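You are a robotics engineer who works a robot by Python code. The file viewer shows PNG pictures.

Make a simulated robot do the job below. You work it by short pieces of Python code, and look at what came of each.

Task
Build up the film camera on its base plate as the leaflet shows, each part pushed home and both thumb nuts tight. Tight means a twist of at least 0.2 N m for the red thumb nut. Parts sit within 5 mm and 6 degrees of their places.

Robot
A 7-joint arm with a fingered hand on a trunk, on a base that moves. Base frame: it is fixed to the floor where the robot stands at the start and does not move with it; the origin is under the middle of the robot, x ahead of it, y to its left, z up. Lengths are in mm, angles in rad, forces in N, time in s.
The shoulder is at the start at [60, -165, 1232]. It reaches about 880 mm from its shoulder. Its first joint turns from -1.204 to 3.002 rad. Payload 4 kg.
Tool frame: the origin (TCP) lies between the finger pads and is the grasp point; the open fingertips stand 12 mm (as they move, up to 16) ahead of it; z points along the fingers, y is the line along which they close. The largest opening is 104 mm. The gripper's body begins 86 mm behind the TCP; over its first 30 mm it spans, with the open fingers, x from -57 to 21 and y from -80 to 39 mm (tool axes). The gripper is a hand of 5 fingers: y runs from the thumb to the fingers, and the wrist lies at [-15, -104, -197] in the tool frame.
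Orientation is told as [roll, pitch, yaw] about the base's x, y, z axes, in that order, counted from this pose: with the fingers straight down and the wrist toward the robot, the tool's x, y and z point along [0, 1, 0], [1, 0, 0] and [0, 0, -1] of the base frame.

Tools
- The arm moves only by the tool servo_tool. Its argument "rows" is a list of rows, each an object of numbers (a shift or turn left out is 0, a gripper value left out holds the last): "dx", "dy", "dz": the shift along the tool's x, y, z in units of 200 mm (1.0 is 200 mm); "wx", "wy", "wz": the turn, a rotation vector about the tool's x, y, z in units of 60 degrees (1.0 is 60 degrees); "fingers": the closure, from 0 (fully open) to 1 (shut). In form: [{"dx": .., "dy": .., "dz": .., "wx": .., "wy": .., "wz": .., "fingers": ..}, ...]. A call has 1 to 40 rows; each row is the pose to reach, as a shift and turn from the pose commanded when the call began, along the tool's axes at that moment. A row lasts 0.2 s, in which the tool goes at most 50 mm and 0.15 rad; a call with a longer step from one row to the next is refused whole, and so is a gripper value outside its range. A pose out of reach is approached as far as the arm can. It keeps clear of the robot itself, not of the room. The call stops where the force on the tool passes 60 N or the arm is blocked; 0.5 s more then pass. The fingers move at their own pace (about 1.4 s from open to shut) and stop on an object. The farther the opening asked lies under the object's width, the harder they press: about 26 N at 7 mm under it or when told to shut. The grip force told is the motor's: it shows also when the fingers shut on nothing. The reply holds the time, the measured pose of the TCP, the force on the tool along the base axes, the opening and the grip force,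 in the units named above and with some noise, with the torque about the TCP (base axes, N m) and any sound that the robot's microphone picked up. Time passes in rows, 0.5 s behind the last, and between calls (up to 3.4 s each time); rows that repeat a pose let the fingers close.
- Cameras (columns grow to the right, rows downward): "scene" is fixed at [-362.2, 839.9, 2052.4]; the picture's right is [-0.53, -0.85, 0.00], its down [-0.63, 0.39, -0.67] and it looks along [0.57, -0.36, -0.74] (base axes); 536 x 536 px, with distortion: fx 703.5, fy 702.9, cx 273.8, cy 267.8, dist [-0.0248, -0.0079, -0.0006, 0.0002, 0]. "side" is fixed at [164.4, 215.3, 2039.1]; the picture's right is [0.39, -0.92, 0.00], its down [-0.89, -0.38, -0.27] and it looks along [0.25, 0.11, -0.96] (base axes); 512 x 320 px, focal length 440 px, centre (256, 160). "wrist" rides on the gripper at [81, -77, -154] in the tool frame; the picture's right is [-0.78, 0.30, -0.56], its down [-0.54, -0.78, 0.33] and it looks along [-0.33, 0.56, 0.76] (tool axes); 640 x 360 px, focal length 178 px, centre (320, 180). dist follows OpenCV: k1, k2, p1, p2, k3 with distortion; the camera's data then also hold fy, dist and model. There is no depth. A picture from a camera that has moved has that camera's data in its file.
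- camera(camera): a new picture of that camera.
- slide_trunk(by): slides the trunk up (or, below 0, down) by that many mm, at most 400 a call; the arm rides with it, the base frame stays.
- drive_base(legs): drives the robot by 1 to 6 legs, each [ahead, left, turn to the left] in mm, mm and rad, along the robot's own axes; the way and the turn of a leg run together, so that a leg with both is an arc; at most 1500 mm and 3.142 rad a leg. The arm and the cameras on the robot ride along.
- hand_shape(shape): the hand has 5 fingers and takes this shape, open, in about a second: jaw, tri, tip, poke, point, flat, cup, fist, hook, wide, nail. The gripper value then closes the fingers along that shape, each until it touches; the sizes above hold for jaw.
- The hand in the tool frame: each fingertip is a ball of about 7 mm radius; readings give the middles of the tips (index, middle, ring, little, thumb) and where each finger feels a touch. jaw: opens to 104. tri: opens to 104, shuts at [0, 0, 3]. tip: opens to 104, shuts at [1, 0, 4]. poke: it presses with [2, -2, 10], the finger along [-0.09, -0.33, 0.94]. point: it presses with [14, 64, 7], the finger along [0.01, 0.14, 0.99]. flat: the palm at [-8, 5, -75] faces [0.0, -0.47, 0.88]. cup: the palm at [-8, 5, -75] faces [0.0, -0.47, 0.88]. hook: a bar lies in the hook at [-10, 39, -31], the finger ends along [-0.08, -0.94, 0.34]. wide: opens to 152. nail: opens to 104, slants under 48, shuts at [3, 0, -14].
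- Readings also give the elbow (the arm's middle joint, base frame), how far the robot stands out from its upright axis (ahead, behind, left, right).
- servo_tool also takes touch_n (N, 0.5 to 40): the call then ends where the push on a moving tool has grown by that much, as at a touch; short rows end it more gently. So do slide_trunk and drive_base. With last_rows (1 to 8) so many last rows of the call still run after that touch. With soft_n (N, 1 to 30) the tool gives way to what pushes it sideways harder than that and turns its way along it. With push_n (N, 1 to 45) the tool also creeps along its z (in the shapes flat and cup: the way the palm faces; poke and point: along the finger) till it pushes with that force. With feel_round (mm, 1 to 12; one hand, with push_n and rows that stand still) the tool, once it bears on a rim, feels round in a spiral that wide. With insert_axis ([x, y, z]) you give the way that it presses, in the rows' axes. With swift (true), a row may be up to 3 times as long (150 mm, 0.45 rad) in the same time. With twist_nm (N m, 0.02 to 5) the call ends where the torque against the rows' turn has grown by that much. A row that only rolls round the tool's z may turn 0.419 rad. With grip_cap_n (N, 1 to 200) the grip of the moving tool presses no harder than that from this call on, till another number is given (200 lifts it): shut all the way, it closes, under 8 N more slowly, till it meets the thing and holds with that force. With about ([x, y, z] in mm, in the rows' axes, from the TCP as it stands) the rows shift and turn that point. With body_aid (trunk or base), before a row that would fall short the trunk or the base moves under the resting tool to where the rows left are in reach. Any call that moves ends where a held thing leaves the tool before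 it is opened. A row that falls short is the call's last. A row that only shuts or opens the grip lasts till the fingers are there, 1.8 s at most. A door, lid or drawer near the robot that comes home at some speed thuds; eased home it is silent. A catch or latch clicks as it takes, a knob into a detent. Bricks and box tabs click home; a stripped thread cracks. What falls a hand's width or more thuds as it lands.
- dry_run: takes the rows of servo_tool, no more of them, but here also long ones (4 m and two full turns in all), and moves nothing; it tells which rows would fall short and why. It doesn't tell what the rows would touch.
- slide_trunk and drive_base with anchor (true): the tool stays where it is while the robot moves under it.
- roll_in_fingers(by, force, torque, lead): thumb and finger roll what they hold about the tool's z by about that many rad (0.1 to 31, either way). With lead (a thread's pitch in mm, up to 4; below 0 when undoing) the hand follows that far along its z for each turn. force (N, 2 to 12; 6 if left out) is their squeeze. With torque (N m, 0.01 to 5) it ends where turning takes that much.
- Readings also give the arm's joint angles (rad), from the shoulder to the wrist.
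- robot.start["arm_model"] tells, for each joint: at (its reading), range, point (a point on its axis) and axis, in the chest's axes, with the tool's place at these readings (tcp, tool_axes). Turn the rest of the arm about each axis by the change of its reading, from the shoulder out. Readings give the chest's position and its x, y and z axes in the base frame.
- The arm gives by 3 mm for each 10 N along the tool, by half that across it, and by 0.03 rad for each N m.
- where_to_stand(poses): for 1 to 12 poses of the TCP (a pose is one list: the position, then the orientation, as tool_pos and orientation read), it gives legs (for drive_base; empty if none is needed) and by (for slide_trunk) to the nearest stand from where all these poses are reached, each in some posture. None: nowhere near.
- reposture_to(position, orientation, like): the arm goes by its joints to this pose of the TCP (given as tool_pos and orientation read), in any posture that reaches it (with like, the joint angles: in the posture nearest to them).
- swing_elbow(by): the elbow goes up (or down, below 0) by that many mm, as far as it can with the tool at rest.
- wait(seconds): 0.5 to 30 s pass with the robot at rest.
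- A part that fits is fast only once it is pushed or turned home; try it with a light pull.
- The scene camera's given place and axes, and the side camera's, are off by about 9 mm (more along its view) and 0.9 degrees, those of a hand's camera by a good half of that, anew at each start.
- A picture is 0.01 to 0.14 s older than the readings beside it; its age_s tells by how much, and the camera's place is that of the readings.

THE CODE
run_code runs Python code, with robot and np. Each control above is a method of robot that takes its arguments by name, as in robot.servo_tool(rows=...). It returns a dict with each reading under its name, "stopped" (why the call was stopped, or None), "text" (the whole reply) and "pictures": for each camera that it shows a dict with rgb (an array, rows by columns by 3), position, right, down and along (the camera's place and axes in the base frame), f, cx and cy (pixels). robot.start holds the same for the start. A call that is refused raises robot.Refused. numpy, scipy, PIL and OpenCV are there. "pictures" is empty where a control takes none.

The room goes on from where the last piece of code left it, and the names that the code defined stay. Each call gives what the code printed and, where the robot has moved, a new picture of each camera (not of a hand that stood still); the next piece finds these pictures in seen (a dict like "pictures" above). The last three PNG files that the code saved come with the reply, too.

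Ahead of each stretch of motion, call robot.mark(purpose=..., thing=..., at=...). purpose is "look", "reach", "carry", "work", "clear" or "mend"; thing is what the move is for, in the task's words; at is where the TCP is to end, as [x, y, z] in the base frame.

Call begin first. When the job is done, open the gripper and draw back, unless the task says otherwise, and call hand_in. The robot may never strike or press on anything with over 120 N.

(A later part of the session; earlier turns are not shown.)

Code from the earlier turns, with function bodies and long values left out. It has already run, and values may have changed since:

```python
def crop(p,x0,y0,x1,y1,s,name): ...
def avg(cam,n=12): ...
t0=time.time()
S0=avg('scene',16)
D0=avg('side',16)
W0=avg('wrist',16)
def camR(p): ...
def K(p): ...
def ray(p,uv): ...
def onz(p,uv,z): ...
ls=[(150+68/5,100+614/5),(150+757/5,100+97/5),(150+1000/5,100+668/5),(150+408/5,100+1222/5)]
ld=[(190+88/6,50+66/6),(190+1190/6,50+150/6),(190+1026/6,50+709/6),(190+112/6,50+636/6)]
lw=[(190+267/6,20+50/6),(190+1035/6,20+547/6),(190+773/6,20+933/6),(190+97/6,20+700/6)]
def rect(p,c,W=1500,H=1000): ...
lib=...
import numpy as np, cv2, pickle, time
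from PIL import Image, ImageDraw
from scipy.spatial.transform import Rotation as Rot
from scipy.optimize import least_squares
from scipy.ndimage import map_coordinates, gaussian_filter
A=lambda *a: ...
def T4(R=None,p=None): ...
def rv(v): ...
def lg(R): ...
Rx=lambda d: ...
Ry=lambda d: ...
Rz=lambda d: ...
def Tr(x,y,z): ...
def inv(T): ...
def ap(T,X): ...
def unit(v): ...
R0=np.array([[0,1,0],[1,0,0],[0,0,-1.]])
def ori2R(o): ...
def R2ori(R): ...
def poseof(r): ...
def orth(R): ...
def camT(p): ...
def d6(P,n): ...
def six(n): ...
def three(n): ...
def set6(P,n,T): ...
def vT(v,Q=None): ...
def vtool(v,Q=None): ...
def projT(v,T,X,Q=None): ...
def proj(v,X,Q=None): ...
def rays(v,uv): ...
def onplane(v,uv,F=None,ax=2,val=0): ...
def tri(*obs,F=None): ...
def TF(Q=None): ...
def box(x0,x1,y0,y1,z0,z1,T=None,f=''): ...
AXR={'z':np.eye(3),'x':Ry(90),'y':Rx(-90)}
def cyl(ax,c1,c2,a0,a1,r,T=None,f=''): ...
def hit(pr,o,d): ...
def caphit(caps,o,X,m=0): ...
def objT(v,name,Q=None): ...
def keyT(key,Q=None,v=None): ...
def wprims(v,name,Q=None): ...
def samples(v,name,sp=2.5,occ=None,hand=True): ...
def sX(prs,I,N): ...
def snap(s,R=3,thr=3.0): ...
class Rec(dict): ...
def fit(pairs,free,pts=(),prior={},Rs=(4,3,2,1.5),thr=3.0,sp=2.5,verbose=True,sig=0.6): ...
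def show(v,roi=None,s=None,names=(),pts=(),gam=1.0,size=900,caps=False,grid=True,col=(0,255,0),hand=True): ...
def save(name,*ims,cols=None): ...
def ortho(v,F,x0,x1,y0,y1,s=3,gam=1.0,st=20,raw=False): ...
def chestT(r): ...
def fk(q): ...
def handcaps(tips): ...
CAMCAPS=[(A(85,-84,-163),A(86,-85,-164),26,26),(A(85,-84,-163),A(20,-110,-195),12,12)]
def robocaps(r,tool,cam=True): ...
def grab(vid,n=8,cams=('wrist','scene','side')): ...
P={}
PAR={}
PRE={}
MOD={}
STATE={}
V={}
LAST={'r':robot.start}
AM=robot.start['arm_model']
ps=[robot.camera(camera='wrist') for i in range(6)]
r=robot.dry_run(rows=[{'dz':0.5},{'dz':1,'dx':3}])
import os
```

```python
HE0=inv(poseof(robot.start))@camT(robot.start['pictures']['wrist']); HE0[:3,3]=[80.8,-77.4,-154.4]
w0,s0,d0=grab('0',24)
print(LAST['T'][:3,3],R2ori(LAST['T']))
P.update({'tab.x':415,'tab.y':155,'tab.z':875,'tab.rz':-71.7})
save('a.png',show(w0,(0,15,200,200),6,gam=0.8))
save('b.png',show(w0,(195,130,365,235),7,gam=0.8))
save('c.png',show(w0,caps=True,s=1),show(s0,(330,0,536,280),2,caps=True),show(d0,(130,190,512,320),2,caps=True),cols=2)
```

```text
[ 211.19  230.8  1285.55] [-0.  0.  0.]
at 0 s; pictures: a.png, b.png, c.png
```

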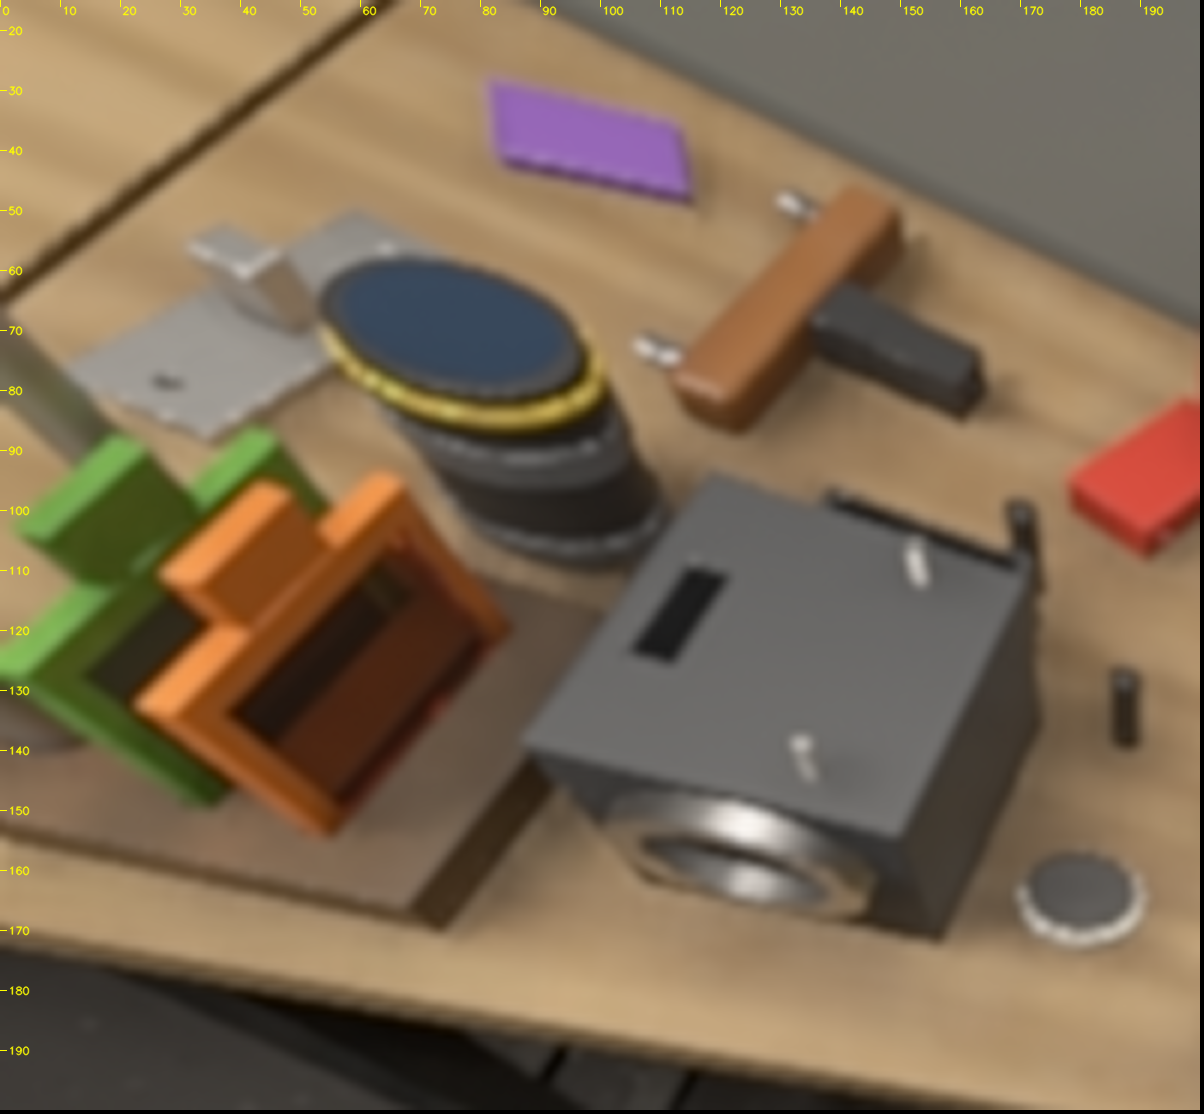

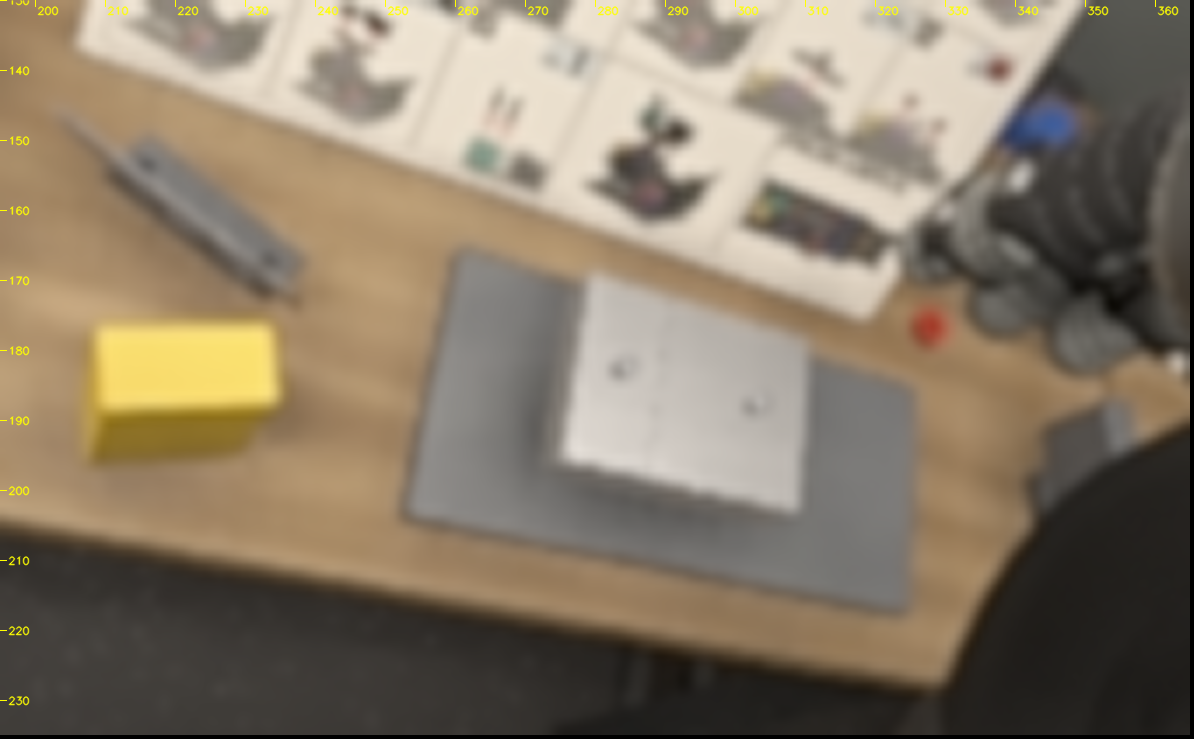

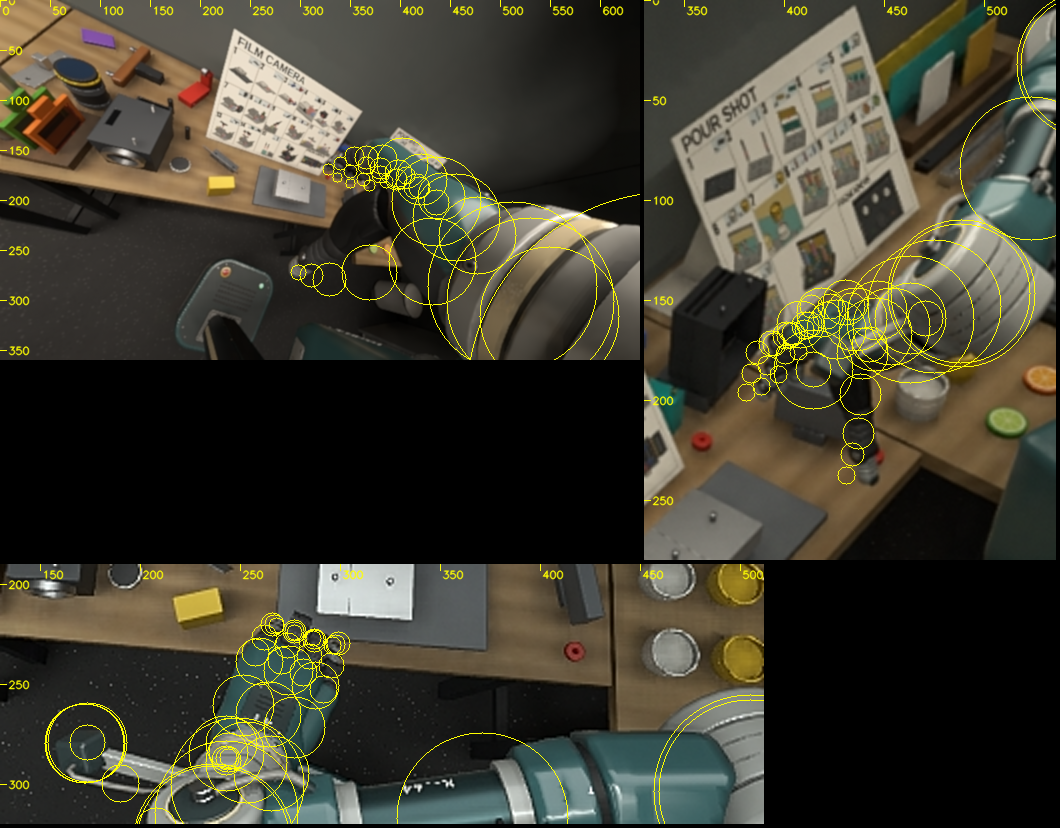

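```python
sa=lambda x,y:A(x/4,230+y/4); sc=lambda x,y:A(290+x/6,110+y/6); db=lambda x,y:A(40+x/6,60+y/6); dc=lambda x,y:A(250+x/6,70+y/6); wa=lambda x,y:A(x/6,15+y/6); wb=lambda x,y:A(195+x/7,130+y/7)
pt={'L%d'%i:(A(*a),A(*b),A(*c)) for i,(a,b,c) in enumerate(zip(ls,ld,lw))}
pt.update(dict(
nut1=(sc(414,657),dc(766,578),wb(929,326)),
pin1=(sc(334,1001),dc(285,759),wb(622,369)),pin2=(sc(446,886),dc(449,771),wb(755,405)),
rod1=(sa(557,636),db(150,532),None),rod2=(sa(679,739),db(105,719),None),
pu1=(sa(233,601),db(472,110),wa(682,125)),pu2=(sa(303,620),db(497,176),wa(694,195)),pu3=(sa(256,710),db(384,216),wa(499,154)),pu4=(sa(181,695),db(360,149),wa(486,79)),
bo1=(sa(722,580),db(598,543),wa(715,470)),bo2=(sa(852,455),db(812,550),wa(1032,571)),bo3=(sa(1045,580),db(777,832),wa(901,836)),bo4=(sa(918,716),db(559,820),wa(521,742)),
bob=(None,db(822,873),wa(943,941)),
ye1=(sa(1254,381),db(1194,851),wb(272,322)),ye2=(sa(1312,397),db(1210,918),wb(281,405)),ye3=(sa(1272,487),db(1076,955),wb(99,409)),ye4=(sa(1212,467),db(1057,886),wb(96,325)),
yeb=(sa(1270,577),db(1088,978),wb(88,462)),
br1=(sc(196,993),dc(243,654),wb(588,271)),br2=(sc(399,808),dc(523,674),wb(809,343)),br3=(sc(596,912),dc(517,888),wb(800,513)),br4=(sc(409,1108),dc(231,866),wb(558,461)),brb=(sc(401,1166),None,None),
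pl1=(sc(58,1152),dc(127,627),wb(457,246)),pl2=(sc(494,724),dc(742,672),wb(916,386)),pl3=(sc(791,880),dc(740,978),wb(909,611)),pl4=(sc(370,1335),None,wb(403,516)),
wheel=(sa(1056,601),db(916,804),wa(1081,888)),lens=(sa(578,661),db(443,478),wa(455,322)),
an1=(sa(719,480),db(791,433),wa(1019,512)),an2=(sa(898,472),db(903,582),wa(1124,679)),an2b=(None,db(919,618),wa(1126,740)),
st1=(sa(833,483),db(731,570),wa(914,546)),st2=(sa(982,581),db(705,779),wa(801,744)),
tp1=(sa(348,793),db(357,355),None),tp2=(sa(451,923),db(292,533),wa(167,382)),
mp1=(sc(477,264),dc(1021,434),None),mp2=(sc(558,180),dc(1179,434),None),
mb1=(sc(329,273),dc(945,319),None),mb2=(sc(466,140),dc(1198,319),None),mb3=(sc(611,185),dc(1228,473),None),mb4=(sc(476,331),dc(958,476),None),
te2=(sc(329,512),dc(806,446),None),
rk1=(sa(775,1074),db(281,903),None),rk2=(sa(935,918),db(521,928),wa(415,905)),rk2b=(sa(935,940),db(530,934),wa(443,931)),rk4=(sa(572,905),db(340,619),None),
fh1=(None,db(1086,680),wb(147,163)),fh2=(None,db(1205,747),wb(268,258)),fl1=(sa(1021,441),db(1000,679),wb(58,116)),fl2=(sa(1222,371),db(1218,808),wb(272,300)),
re1=(sa(652,468),db(817,354),wa(1070,485)),re2=(sa(724,432),db(893,385),wa(1143,534)),regear=(sa(598,268),db(918,152),None),
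hp1=(sa(326,553),db(552,152),wa(781,199)),hp2=(sa(463,679),db(503,363),wa(637,343)),
gr=(sa(728,792),db(345,716),wa(80,484)),orr=(sa(768,757),db(404,724),wa(223,527)),
))
vs=(s0,d0,w0); names=[k for k in pt if sum(a is not None for a in pt[k])>1]
X0=np.array([tri(*[(v,a) for v,a in zip(vs,pt[k]) if a is not None],F=np.eye(4))[0] for k in names])
cp=six('scene')+six('side')+six('wrist'); csd=np.array([5,5,8,.55,.55,.55]*2+[3,3,4,.3,.3,.3])
ii={k:i for i,k in enumerate(names)}
def res(x):
    Q=dict(P); Q.update(zip(cp,x[:18])); X=x[18:].reshape(-1,3); r=[x[:18]/csd]
    for j,v in enumerate(vs):
        m=[i for i,k in enumerate(names) if pt[k][j] is not None]
        r.append(((proj(v,X[m],Q)-np.array([pt[names[i]][j] for i in m]))/0.35).ravel())
    for g in (['L0','L1'],['L2','L3'],['pl1','pl2','pl3','pl4'],['br1','br2','br3','br4'],['bo1','bo2','bo3','bo4'],['bob','yeb','rk2b'],['pu1','pu2','pu3','pu4'],['mb1','mb2','mb3','mb4']):
        z=X[[ii[k] for k in g],2]; r.append((z-z.mean())/0.3)
    return np.concatenate(r)
o=least_squares(res,np.r_[np.zeros(18),X0.ravel()],loss='soft_l1',f_scale=2)
P.update(zip(cp,o.x[:18])); print(o.x[:18].reshape(3,6),np.median(np.abs(o.fun))*.35)
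X=o.x[18:].reshape(-1,3); c=X[[ii[k] for k in('br1','br2','br3','br4')]].mean(0); d=X[ii['pl2']]-X[ii['pl1']]+X[ii['pl3']]-X[ii['pl4']]
P.update({'tab.x':c[0],'tab.y':c[1],'tab.z':X[[ii[k] for k in('bob','yeb','rk2b')],2].mean(),'tab.rz':np.degrees(np.arctan2(d[1],d[0]))}); print({k:P[k] for k in P if 'tab' in k})
print(' | '.join('%s %s'%(k,np.round(ap(inv(TF()),x),1)) for k,x in zip(names,X)))
print('robot',ap(inv(TF()),[0,0,0]),'shoulder',ap(inv(TF()),[60,-165,1232]))
```

```text
[[-1.18  0.16  0.01  0.3  -0.98  1.1 ]
 [-0.07 -3.56  3.51  0.33 -0.02  0.35]
 [ 0.4   1.54 -1.07  0.14 -0.03 -0.08]] 0.12607515010390102
{'tab.x': np.float64(423.0677543367643), 'tab.y': np.float64(167.84097231574077), 'tab.z': np.float64(861.5531364241343), 'tab.rz': np.float64(-71.65981412861196)}
L0 [-284.6  262.2  266.6] | L1 [136.7 257.6 266.6] | L2 [134.9 107.8   4.6] | L3 [-286.2  111.9    4.6] | nut1 [179.1 113.8  12.8] | pin1 [-40.7   0.2  76.9] | pin2 [28.4  0.1 78.4] | rod1 [-568.2   31.4  256.6] | rod2 [-570.8  -38.9  256.3] | pu1 [-572.5  325.2    8.9] | pu2 [-555.6  290.2    8.7] | pu3 [-605.9  265.9    8.8] | pu4 [-624.   301.1    8.9] | bo1 [-448.8   83.2  108.5] | bo2 [-358.2   86.3  108.5] | bo3 [-356.6  -34.5  108.6] | bo4 [-447.   -36.5  108.6] | bob [-357.6  -32.8    0. ] | ye1 [-187.2  -24.9   79.7] | ye2 [-177.3  -53.8   79. ] | ye3 [-233.3  -71.9   79.5] | ye4 [-243.2  -43.    82.1] | yeb [-232.5  -70.7    0.1] | br1 [-60.7  46.4  68. ] | br2 [60.4 44.5 68. ] | br3 [ 60.3 -45.2  68.1] | br4 [-60.  -45.7  68.1] | pl1 [-110.4   69.5    9.7] | pl2 [169.6  69.4   9.8] | pl3 [168.8 -68.2   9.8] | pl4 [-109.3  -68.3    9.8] | wheel [-317.2   -1.6   15.5] | lens [-520.3  105.6  106.2] | an1 [-386.5  155.5   55.9] | an2 [-327.4   89.4   55.8] | an2b [-327.4   88.3    2.1] |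 st1 [-386.1   69.5  127.7] | st2 [-384.4  -20.2  128.2] | tp1 [-607.2  195.6    7.7] | tp2 [-621.8  105.9    7.6] | mp1 [243.4 139.5 159.8] | mp2 [307.3 144.3 159.4] | mb1 [218.1 191.6 146.6] | mb2 [322.7 198.6 146.5] | mb3 [332.  133.9 146.6] | mb4 [222.4 124.6 146.6] | te2 [184.2 161.9  61.2] | rk1 [-586.4  -69.4   29.8] | rk2 [-484.4  -70.5   20.5] | rk2b [-485.2  -70.2   -0.1] | rk4 [-584.9   60.9   25. ] | fh1 [-246.5   61.5   14.9] | fh2 [-190.3   35.6   10.2] | fl1 [-278.8   48.    63.5] | fl2 [-181.3   -2.    61.4] | re1 [-386.7  209.1   19.9] | re2 [-349.7  193.2   25.7] | regear [-339.9  285.5   81.3] | hp1 [-527.   301.8   19.6] | hp2 [-533.2  192.7   18.4] | gr [-533.7   -5.9  130.3] | orr [-510.1   -6.4  129.1]
robot [  26.19 -454.39 -861.55] shoulder [ 201.69 -449.36  370.45]
at 0 s; pictures: none, as the robot has not moved
```

```python
models=r'''
def m_table(Q): return [box(Q['ta.x0'],Q['ta.x1'],Q['ta.y0'],Q['ta.y1'],-30,0,f='s')]
def m_leaf(Q): return [box(0,Q['lf.w'],0,Q['lf.h'],-Q['lf.t'],0)]
def m_base(Q):
    h=Q['b.h']; return [box(Q['b.x0'],Q['b.x1'],-Q['b.w'],Q['b.w'],0,Q['b.t']),box(-Q['b.bl'],Q['b.bl'],-Q['b.bw'],Q['b.bw'],Q['b.z0'],h),box(-50,50,-35,35,Q['b.t'],Q['b.z0'],f='n'),
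      cyl('z',Q['b.p1'],0,h,h+Q['b.ph'],Q['b.pr'],f='s'),cyl('z',Q['b.p2'],0,h,h+Q['b.ph'],Q['b.pr'],f='s')]
def m_body(Q):
    l,w,h=Q['c.l'],Q['c.w'],Q['c.h']
    return [box(-l,l,-w,w,0,h),box(-l-Q['c.bl'],-l,-Q['c.bw'],Q['c.bw'],Q['c.bz0'],Q['c.bz1']),cyl('x',0,Q['c.mz'],l,l+Q['c.ml'],Q['c.mr'],f='s'),
      box(Q['c.sx0'],Q['c.sx1'],Q['c.sy0'],Q['c.sy1'],h-0.01,h+0.01),cyl('z',Q['c.s1'],Q['c.sy'],h,h+Q['c.sh'],3,f='s'),cyl('z',Q['c.s2'],Q['c.sy'],h,h+Q['c.sh'],3,f='s')]
def cbox(n): return lambda Q:[box(-Q[n+'.l']/2,Q[n+'.l']/2,-Q[n+'.w']/2,Q[n+'.w']/2,0,Q[n+'.h'])]
def m_rod(Q): return [cyl('x',0,0,-Q['rod.l'],0,Q['rod.r'])]
def m_tray(Q): return [box(-Q['f.t']/2,Q['f.t']/2,-Q['f.w']/2,Q['f.w']/2,-Q['f.h'],0),box(-Q['f.t']/2,Q['f.t']/2,-Q['f.tw']/2,Q['f.tw']/2,0,Q['f.th'])]
def m_top(Q): return [box(-Q['tp.l']/2,Q['tp.l']/2,-Q['tp.w']/2,Q['tp.w']/2,0,Q['tp.h']),box(-Q['tp.pl']/2,Q['tp.pl']/2,-Q['tp.pw']/2,Q['tp.pw']/2,Q['tp.h'],Q['tp.ph'])]+[cyl('z',s*Q['tp.hx'],0,Q['tp.h']-.01,Q['tp.h']+.01,Q['tp.hr'],f='s') for s in(-1,1)]
def m_lens(Q): return [cyl('z',0,0,Q['le.z0'],Q['le.h'],Q['le.r']),cyl('z',0,0,0,Q['le.z0'],Q['le.r0'])]
def m_ant(Q): return [cyl('z',0,0,0,Q['an.h'],Q['an.r'])]
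def m_wheel(Q): return [cyl('z',0,0,0,Q['wh.h'],Q['wh.r'])]
def m_nut(Q): return [cyl('z',0,0,0,Q['nu.h'],Q['nu.r'])]
MOD.update(table=m_table,leaf=m_leaf,base=m_base,body=m_body,yel=cbox('ye'),pur=cbox('pu'),rack=cbox('rk'),rod1=m_rod,rod2=m_rod,green=m_tray,orange=m_tray,top=m_top,lens=m_lens,ant1=m_ant,ant2=m_ant,wheel=m_wheel,nut1=m_nut,nut2=m_nut)
'''
exec(models)
def setp(pre,**k): P.update({pre+'.'+a:float(b) for a,b in k.items()})
def place(n,x,y,rz=0,z=0,pre=None):
    STATE[n]=n+'0'; setp(n+'0',x=x,y=y,rz=rz,z=z)
    if pre is not None: PRE[n+'0']=pre
print([onplane(d0,a) for a in [db(122,955),db(303,42),dc(1092,135),dc(1118,1070)]],onplane(d0,dc(1005,981),val=10))
setp('ta',x0=-670,x1=328,y0=-93,y1=360); place('table',0,0)
setp('lf',w=421,h=301,t=2); place('leaf',-286.2,111.9,-0.55,4.6); P['leaf0.rx']=60.1
setp('b',x0=-110,x1=170,w=69,t=9.8,bl=60.3,bw=45.3,z0=38,h=68,p1=-40.7,p2=28.4,ph=10,pr=4); place('base',0,0,-0.2)
setp('c',l=60,w=45.3,h=108.5,bl=35,bw=35,bz0=20,bz1=85,mz=55,ml=12,mr=35,sx0=-22,sx1=18,sy0=-35,sy1=-25,s1=-45,s2=45,sy=17,sh=20); place('body',-402.7,24.7,-89)
setp('ye',l=59,w=30.5,h=80); place('yel',-210.3,-48.4,17.8)
setp('pu',l=56,w=39.5,h=8.8); place('pur',-589.5,295.6,25.5)
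setp('rk',l=100,w=132,h=22); place('rack',-535,-4,-0.8)
setp('rod',l=250,r=7.5); place('rod1',-568.2,31.4,0,256.5,T4(Ry(-90))); place('rod2',-570.8,-38.9,0,256.5,T4(Ry(-90)))
setp('f',t=8,w=92,h=95,tw=32,th=22); place('green',-533.7,-5.9,-1,108); place('orange',-510.1,-6.4,-1,108)
setp('tp',l=118,w=36,h=7,pl=16,pw=16,ph=35,hx=45.3,hr=3.5); place('top',-614.5,150.7,80.8)
setp('le',h=106,r=31,z0=15,r0=25); place('lens',-520.3,105.6)
setp('an',h=56,r=6.5); place('ant1',-386.5,155.5); place('ant2',-327.4,89.2)
setp('wh',h=15.5,r=23); place('wheel',-317.2,-1.6)
setp('nu',h=12.5,r=13); place('nut1',179.1,113.8); x=onplane(d0,dc(1005,981),val=12.5); place('nut2',x[0],x[1])
for v in (w0,s0,d0): v['state']=dict(STATE)
N0=list(STATE)
save('a.png',show(s0,(30,280,340,520),4,N0,gam=0.7)); save('b.png',show(w0,(0,15,340,235),4,N0,gam=0.7)); save('c.png',show(d0,(40,55,460,260),3,N0,gam=0.7))
```

```text
[array([-665.22,  -93.29,    0.  ]), array([-665.62,  359.82,    0.  ]), array([340.12, 352.63,   0.  ]), array([336.01, -94.66,   0.  ])] [284.16 -60.93  10.  ]
at 0 s; pictures: a.png, b.png, c.png
```

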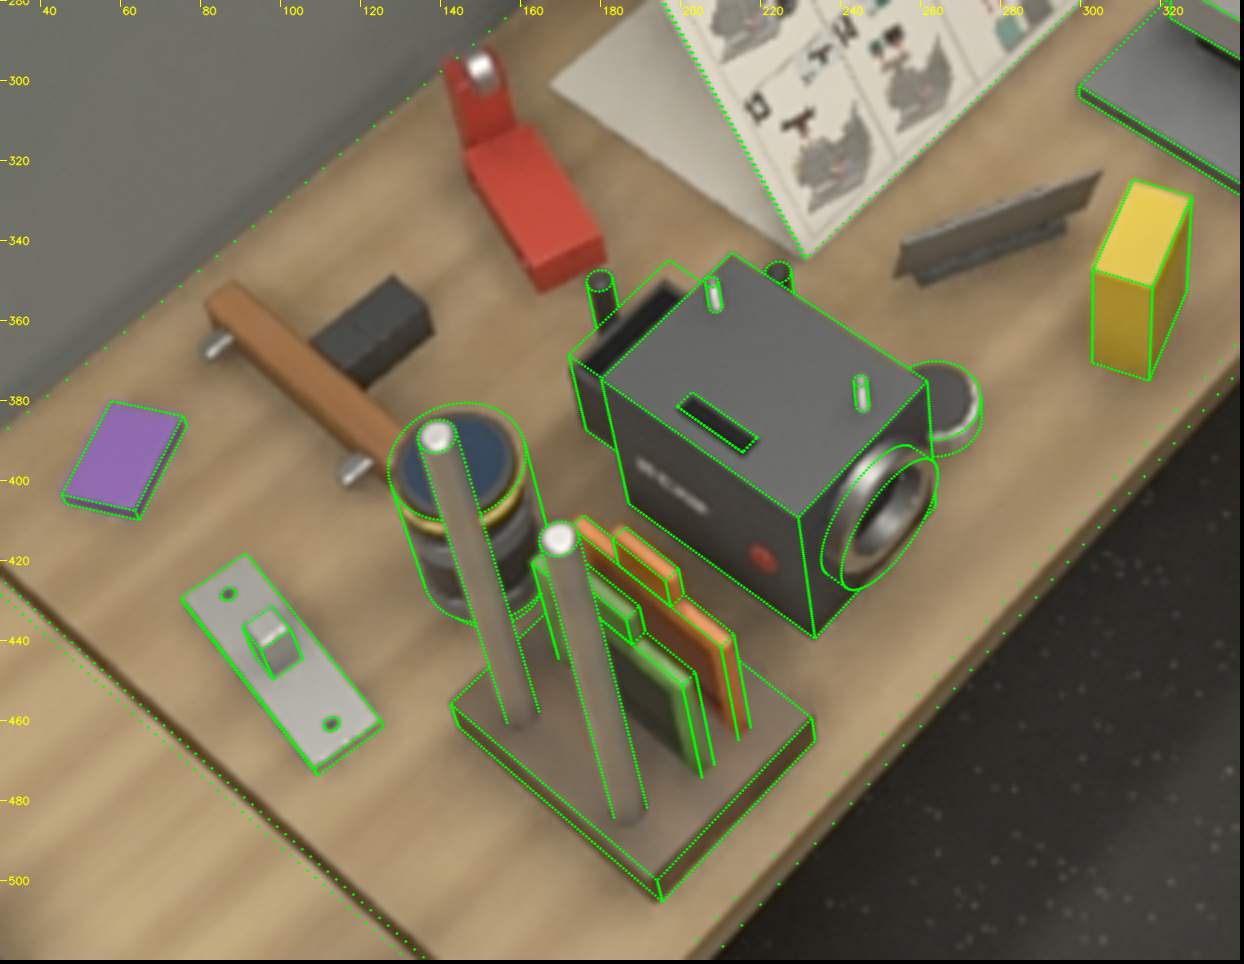

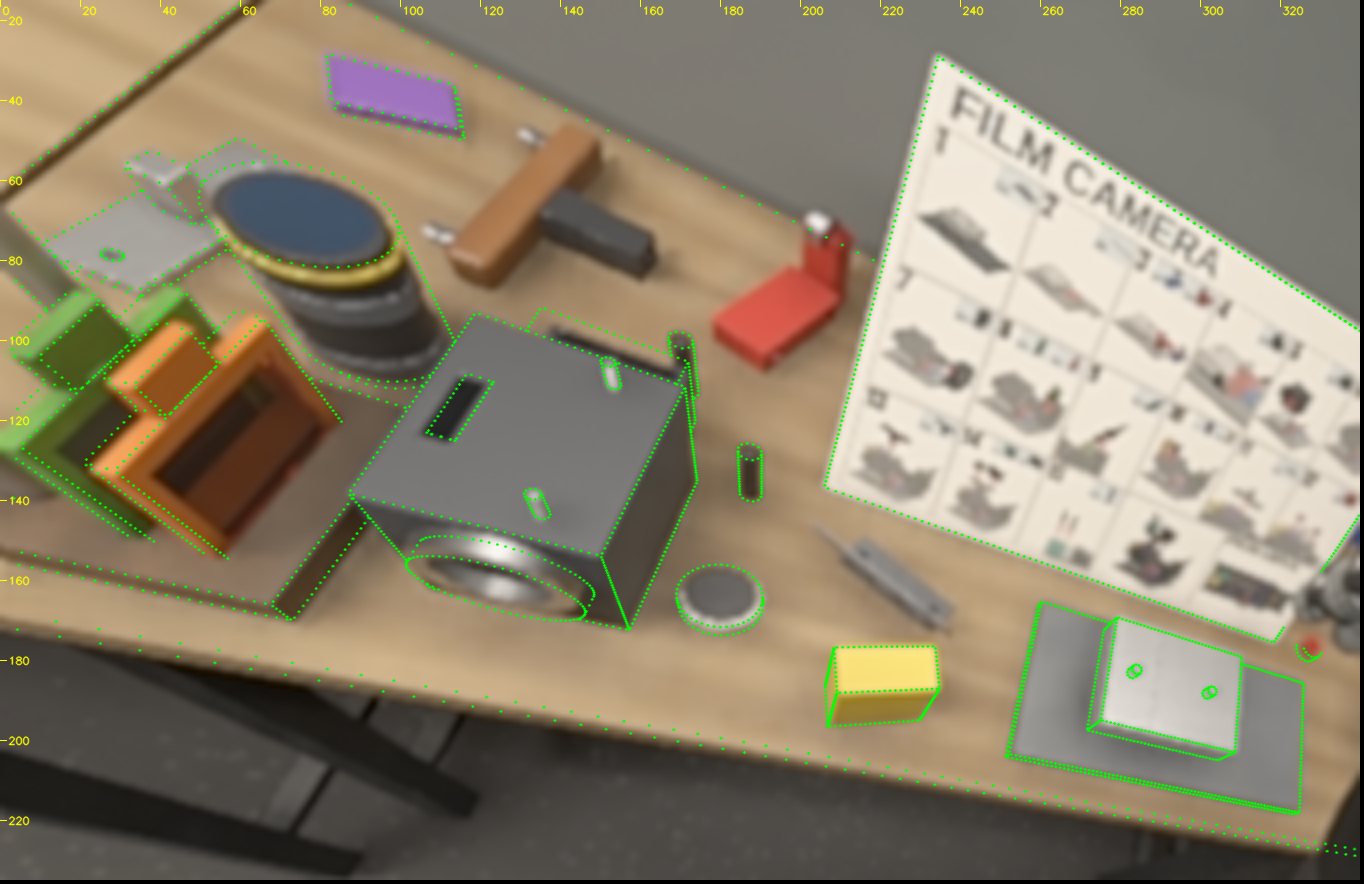

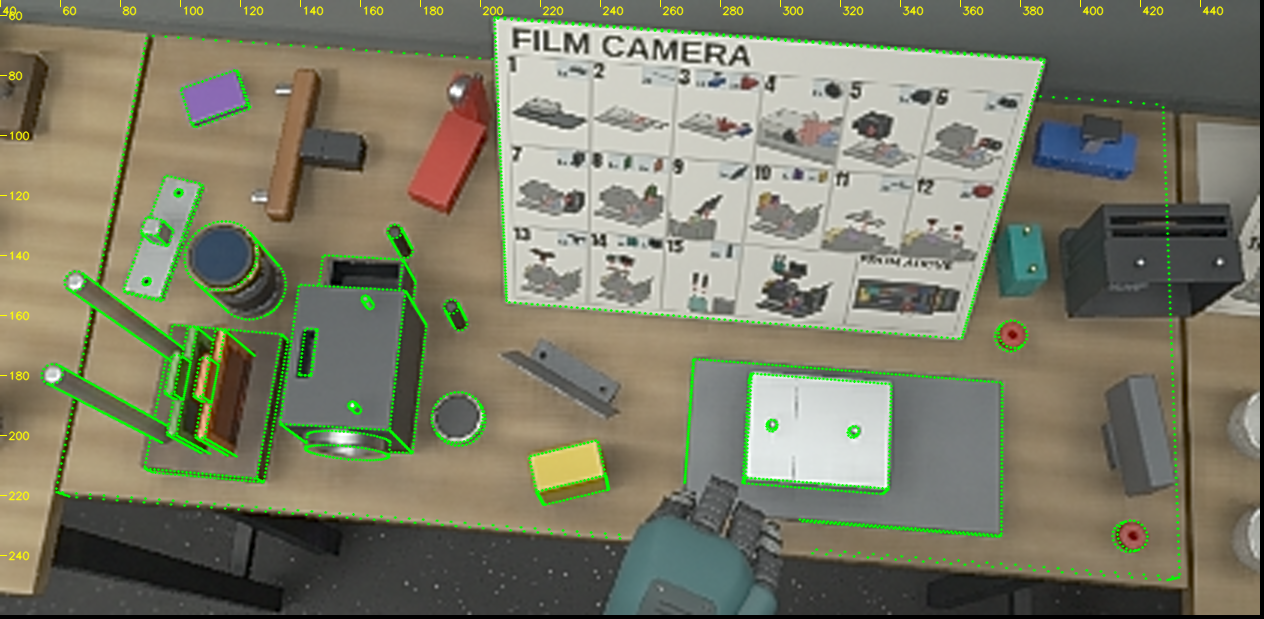

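```python
models2=r'''
def m_red(Q):
    return [box(-Q['r.t']/2,Q['r.t']/2,Q['r.y0'],Q['r.y1'],0,Q['r.h']),box(-Q['r.ut']/2,Q['r.ut']/2,Q['r.uy0'],Q['r.uy1'],Q['r.uz0'],Q['r.uh']),cyl('x',Q['r.gy'],Q['r.gz'],-Q['r.gt']/2,Q['r.gt']/2,Q['r.gr'],f='s')]
def m_blue(Q):
    return [box(-Q['u.t']/2,Q['u.t']/2,-Q['u.w']/2,Q['u.w']/2,0,Q['u.h']),box(-Q['u.pt']/2,Q['u.pt']/2,-Q['u.pw']/2,Q['u.pw']/2,Q['u.h'],Q['u.z1']),box(-Q['u.st']/2,Q['u.st']/2,-Q['u.sw']/2,Q['u.sw']/2,Q['u.z1'],Q['u.z2'])]
def m_mat(Q):
    h=Q['m.h']
    return [box(0,Q['m.l'],-Q['m.w']/2,Q['m.w']/2,Q['m.z0'],h),box(Q['m.fx0'],Q['m.fx1'],-Q['m.fw']/2,Q['m.fw']/2,0,Q['m.fh'])]+[cyl('z',Q['m.px'],s*Q['m.py'],h,h+Q['m.ph'],2.5,f='s') for s in(-1,1)]+[box(Q[k]-Q['m.st']/2,Q[k]+Q['m.st']/2,-Q['m.sw']/2,Q['m.sw']/2,h-.01,h+.01,f='s') for k in('m.s1','m.s2')]
def m_handle(Q):
    return [box(-Q['h.l']/2,Q['h.l']/2,-Q['h.w']/2,Q['h.w']/2,Q['h.z0'],Q['h.z1']),box(Q['h.px']-Q['h.pl']/2,Q['h.px']+Q['h.pl']/2,-Q['h.pw']/2,Q['h.pw']/2,0,Q['h.z0'])]+[cyl('z',Q[k],0,Q['h.z1'],Q['h.z1']+Q['h.ph'],Q['h.pr'],f='s') for k in('h.p1','h.p2')]
def m_flag(Q):
    return [box(Q['g.x0'],Q['g.x1'],-Q['g.w']/2,Q['g.w']/2,0,Q['g.h']),box(-Q['g.t']/2,Q['g.t']/2,-Q['g.fw']/2,Q['g.fw']/2,0,Q['g.fl'],T4(Ry(Q['g.a']),(Q['g.fx'],0,Q['g.h']-1)))]+[cyl('z',0,s*Q['m.py'],Q['g.h']-.01,Q['g.h']+.01,3,f='s') for s in(-1,1)]
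def m_teal(Q): return cbox('te')(Q)+[cyl('z',s*Q['te.p'],0,Q['te.h'],Q['te.h']+Q['te.ph'],2.5,f='s') for s in(-1,1)]
def m_mon(Q): return [box(-Q['mo.l']/2,Q['mo.l']/2,-Q['mo.w']/2,Q['mo.w']/2,Q['mo.z0'],Q['mo.h']),box(-Q['mo.fl']/2,Q['mo.fl']/2,-Q['mo.fw']/2,Q['mo.fw']/2,0,Q['mo.z0'])]
MOD.update(red=m_red,blue=m_blue,mat=m_mat,handle=m_handle,flag=m_flag,teal=m_teal,mon=m_mon)
MOD['leaf2']=m_leaf
'''
exec(models2)
print('blue',[onplane(d0,dc(*a),val=24) for a in[(821,155),(1016,180),(1004,250),(812,226)]],[onplane(d0,dc(*a),val=62) for a in[(908,140),(985,146),(982,190),(905,180)]])
print('teal',[onplane(d0,dc(*a),val=54) for a in[(753,361),(820,358),(835,468),(768,472)]],onplane(d0,dc(794,370),val=61))
print('mon',tri((s0,sc(668,465)),(d0,dc(1048,660))),[onplane(d0,dc(*a),val=75) for a in[(998,663),(1048,660),(1092,876),(1042,885)]])
print('handle',[onplane(d0,db(*a),val=26) for a in[(592,108),(632,110),(578,398),(536,394),(612,228),(722,238),(716,300)]])
print('red',[onplane(d0,db(*a),val=24) for a in[(817,354),(893,385),(972,222),(895,195)]])
print('leaf2',tri((s0,A(344,68)),(d0,A(485,65))),onplane(d0,A(448,160),val=4))
print('red',tri((s0,sa(724,432)),(d0,db(893,385)),(w0,wa(1143,534))))
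save('a.png',show(s0,(330,200,536,536),3,gam=0.6),show(w0,(160,200,460,360),3,gam=0.6))
F=TF()@Tr(0,0,250-862); save('b.png',ortho(s0,F,-400,400,-700,100,1,0.6,100),ortho(w0,F,-400,400,-700,100,1,0.6,100))
```

```text
blue [array([202.31, 320.86,  24.  ]), array([294.01, 314.87,  24.  ]), array([287.46, 278.75,  24.  ]), array([197.87, 284.18,  24.  ])] [array([231.27, 313.28,  62.  ]), array([266.41, 312.91,  62.  ]), array([264.53, 290.88,  62.  ]), array([229.6 , 293.22,  62.  ])]
teal [array([162.54, 203.11,  54.  ]), array([192.65, 206.81,  54.  ]), array([198.98, 155.11,  54.  ]), array([169.23, 151.  ,  54.  ])] [179.02 197.51  61.  ]
mon (array([287.39,  69.98,  64.31]), array([-0.4, -0.1,  0.1,  0.5])) [array([261.71,  65.38,  75.  ]), array([283.07,  68.31,  75.  ]), array([298.62, -23.59,  75.  ]), array([277.66, -28.96,  75.  ])]
handle [array([-509.16,  322.51,   26.  ]), array([-489.87,  322.9 ,   26.  ]), array([-493.57,  175.37,   26.  ]), array([-513.31,  175.87,   26.  ]), array([-490.41,  261.36,   26.  ]), array([-437.84,  260.16,   26.  ]), array([-436.37,  228.69,   26.  ])]
red [array([-386.18,  206.1 ,   24.  ]), array([-348.97,  193.43,   24.  ]), array([-321.32,  278.02,   24.  ]), array([-359.35,  289.13,   24.  ])]
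leaf2 (array([353.57, 296.26, 273.59]), array([ 0.4,  0.2, -0.1, -0.4])) [375.62 149.35   4.  ]
red (array([-349.78,  193.12,   25.78]), array([ 0.2,  0.3, -0.4, -0.1,  0.5, -0.2]))
at 0 s; pictures: a.png, b.png
```

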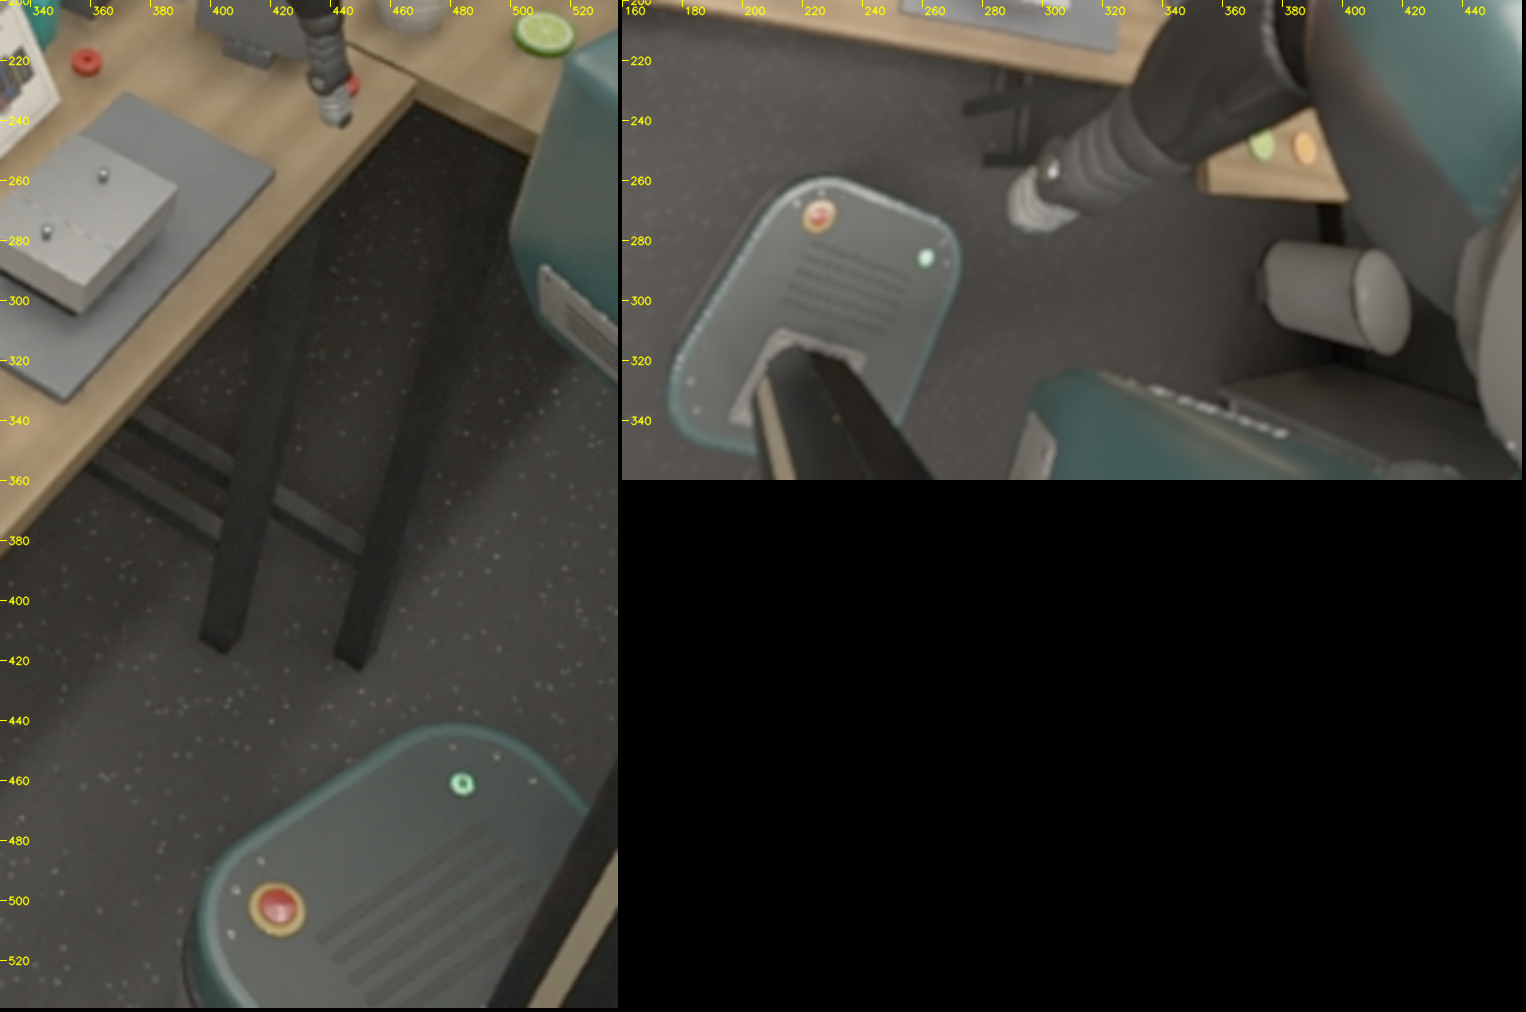

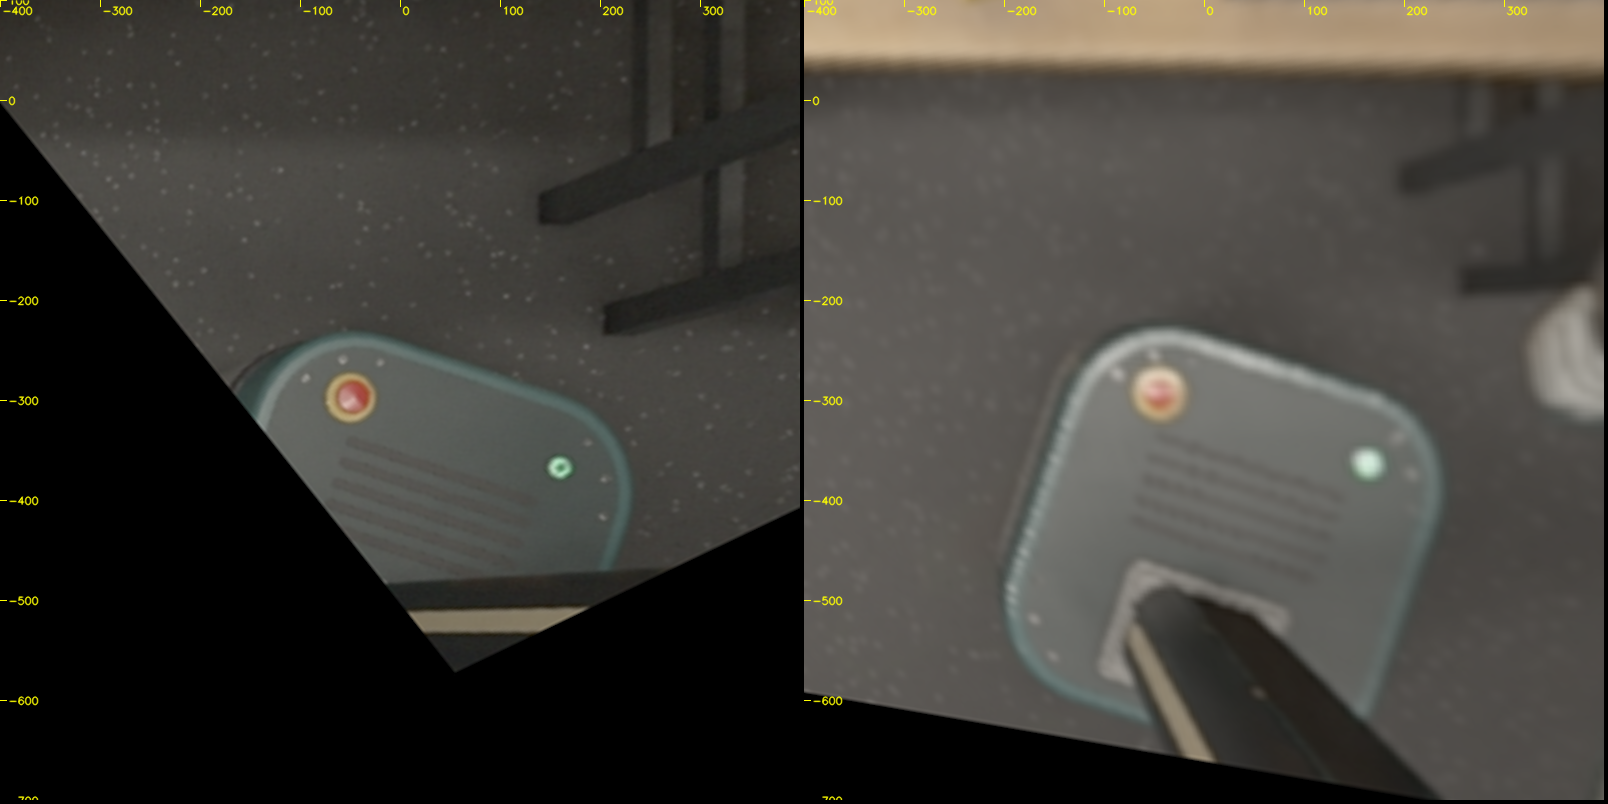

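```python
setp('r',t=39.5,y0=-45,y1=43,h=25.7,ut=24,uy0=-57,uy1=-45,uz0=0,uh=90,gy=-38,gz=81,gt=12,gr=11); place('red',-354,240,162)
setp('u',t=36,w=90,h=25.7,pt=12,pw=12,z1=55,st=22,sw=36,z2=62); place('blue',245.5,299.5,-94)
setp('m',h=146.6,l=66,w=108,z0=30,fx0=0,fx1=60,fw=100,fh=26,px=52,py=32,ph=13,s1=13,s2=26,st=9,sw=96); place('mat',270.4,195,-86)
setp('h',l=147,w=26,z0=53,z1=73,px=-4,pl=31,pw=26,p1=-56,p2=53,ph=18,pr=4); place('handle',-429,246,-91.5,13,T4(Rx(90)))
setp('g',x0=-10,x1=12,w=85,h=8,t=3,fw=110,fl=58,a=20,fx=12); place('flag',-217.5,49,-116)
setp('te',l=52,w=30,h=54,p=18,ph=9); place('teal',181,179,97)
setp('mo',l=96,w=22,z0=14,h=75,fl=40,fw=22); place('mon',280.3,20.3,-80)
place('leaf2',375.6,145,0,4.6); P['leaf20.rx']=60.1
setp('ta',x0=-665,x1=335); setp('le',r=28.5); setp('c',bz1=75,bl=34)
for v in (w0,s0,d0): v['state']=dict(STATE)
CAMP={k:(0,s) for k,s in zip(cp,csd)}
def pk(pre): return [k for k in P if k.startswith(pre+'.')]
good=['leaf','base','body','yel','pur','rack','rod1','rod2','top','ant1','ant2','wheel','nut1','nut2']
free=cp+['tab.z']+[k for n in good if n!='base' for k in three(n+'0') if not(k.endswith('rz') and n[:3] in('rod','ant','whe','nut'))]+three('base0')+['leaf0.z','leaf0.rx','lf.w','lf.h','rod10.z','rod20.z','rod.r']+[k for k in pk('b') if k not in('b.p1','b.p2','b.ph','b.pr')]+pk('c')+pk('ye')+pk('pu')+pk('rk')+pk('tp')+pk('an')+pk('wh')+pk('nu')
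t0=time.time()
fit([(v,good) for v in(w0,s0,d0)],free,prior=CAMP,Rs=(3,2,1.5)); print(time.time()-t0)
rest=['red','blue','mat','handle','flag','teal','mon','lens','green','orange']
save('a.png',show(s0,(70,280,320,480),4,rest,gam=0.7),show(s0,(315,125,445,230),5,rest,gam=0.7)); save('b.png',show(w0,(0,30,260,190),5,rest,gam=0.7)); save('c.png',show(d0,(90,70,255,215),5,rest,gam=0.7),show(d0,(365,85,465,230),5,rest,gam=0.7))
```

```text
n 5347 med|e| 0.15 scene.x=0.02(2.55) scene.y=0.95(2.74) scene.z=0.46(4.81) scene.rx=0.26(0.08) scene.ry=-0.99(0.10) scene.rz=0.88(0.11) side.x=-3.78(2.34) side.y=-4.36(2.30) side.z=1.57(3.75) side.rx=0.21(0.08) side.ry=0.19(0.08) side.rz=0.17(0.14) wrist.x=1.04(2.05) wrist.y=-0.23(2.02) wrist.z=0.91(2.68) wrist.rx=-0.11(0.12) wrist.ry=-0.24(0.08) wrist.rz=-0.32(0.12) tab.z=859.36(4.21) leaf0.x=-286.78(1.90) leaf0.y=109.73(2.16) leaf0.rz=-0.32(0.13) body0.x=-403.20(1.93) body0.y=22.69(1.96) body0.rz=-89.03(0.18) yel0.x=-210.18(1.91) yel0.y=-49.76(1.93) yel0.rz=17.74(0.41) pur0.x=-590.74(2.47) pur0.y=293.41(2.73) pur0.rz=25.63(0.87) rack0.x=-534.70(2.16) rack0.y=-6.80(1.99) rack0.rz=-1.76(0.20) rod10.x=-568.78(2.24) rod10.y=29.36(2.03) rod20.x=-570.72(2.23) rod20.y=-41.12(1.96) top0.x=-614.51(2.43) top0.y=147.98(2.32) top0.rz=80.92(0.31) ant10.x=-386.77(1.99) ant10.y=153.71(2.24) ant20.x=-327.34(1.92) ant20.y=87.86(2.11) wheel0.x=-316.70(1.89) wheel0.y=-3.50(1.99) nut10.x=183.04(3.03) nut10.y=115.24(2.56) nut20.x=287.27(3.46) nut20.y=-59.99(2.54) base0.x=0.72(2.35) base0.y=0.06(2.11) base0.rz=0.09(0.17) leaf0.z=3.89(0.73) leaf0.rx=59.98(0.15) lf.w=423.78(1.98) lf.h=302.60(1.46) rod10.z=255.02(1.60) rod20.z=254.67(1.64) rod.r=7.50(0.07) b.x0=-110.69(0.63) b.x1=168.95(0.91) b.w=70.07(0.38) b.t=11.52(0.52) b.bl=60.56(0.34) b.bw=46.24(0.27) b.z0=38.34(0.76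) b.h=67.73(0.69) c.l=60.29(0.31) c.w=45.17(0.23) c.h=108.85(0.67) c.bl=37.54(0.61) c.bw=34.32(0.40) c.bz0=20.20(1.96) c.bz1=67.57(1.03) c.mz=67.29(1.93) c.ml=11.78(0.82) c.mr=33.03(0.94) c.sx0=-20.11(0.91) c.sx1=20.07(0.71) c.sy0=-36.45(0.29) c.sy1=-25.97(0.25) c.s1=-45.76(1.65) c.s2=44.56(1.47) c.sy=17.49(1.09) c.sh=19.75(2.96) ye.l=56.91(0.58) ye.w=31.41(0.31) ye.h=80.00(0.93) pu.l=55.68(0.70) pu.w=40.22(0.66) pu.h=8.06(0.79) rk.l=104.27(0.56) rk.w=130.86(0.70) rk.h=25.80(0.46) tp.l=117.02(0.90) tp.w=35.39(0.43) tp.h=6.29(0.60) tp.pl=15.05(0.76) tp.pw=15.00(0.80) tp.ph=34.61(0.99) tp.hx=45.23(1.57) tp.hr=2.90(1.19) an.h=56.09(0.81) an.r=5.97(0.16) wh.h=13.25(0.93) wh.r=22.74(0.27) nu.h=8.40(1.28) nu.r=12.21(0.34)
3.120025396347046
at 0 s; pictures: a.png, b.png, c.png
```

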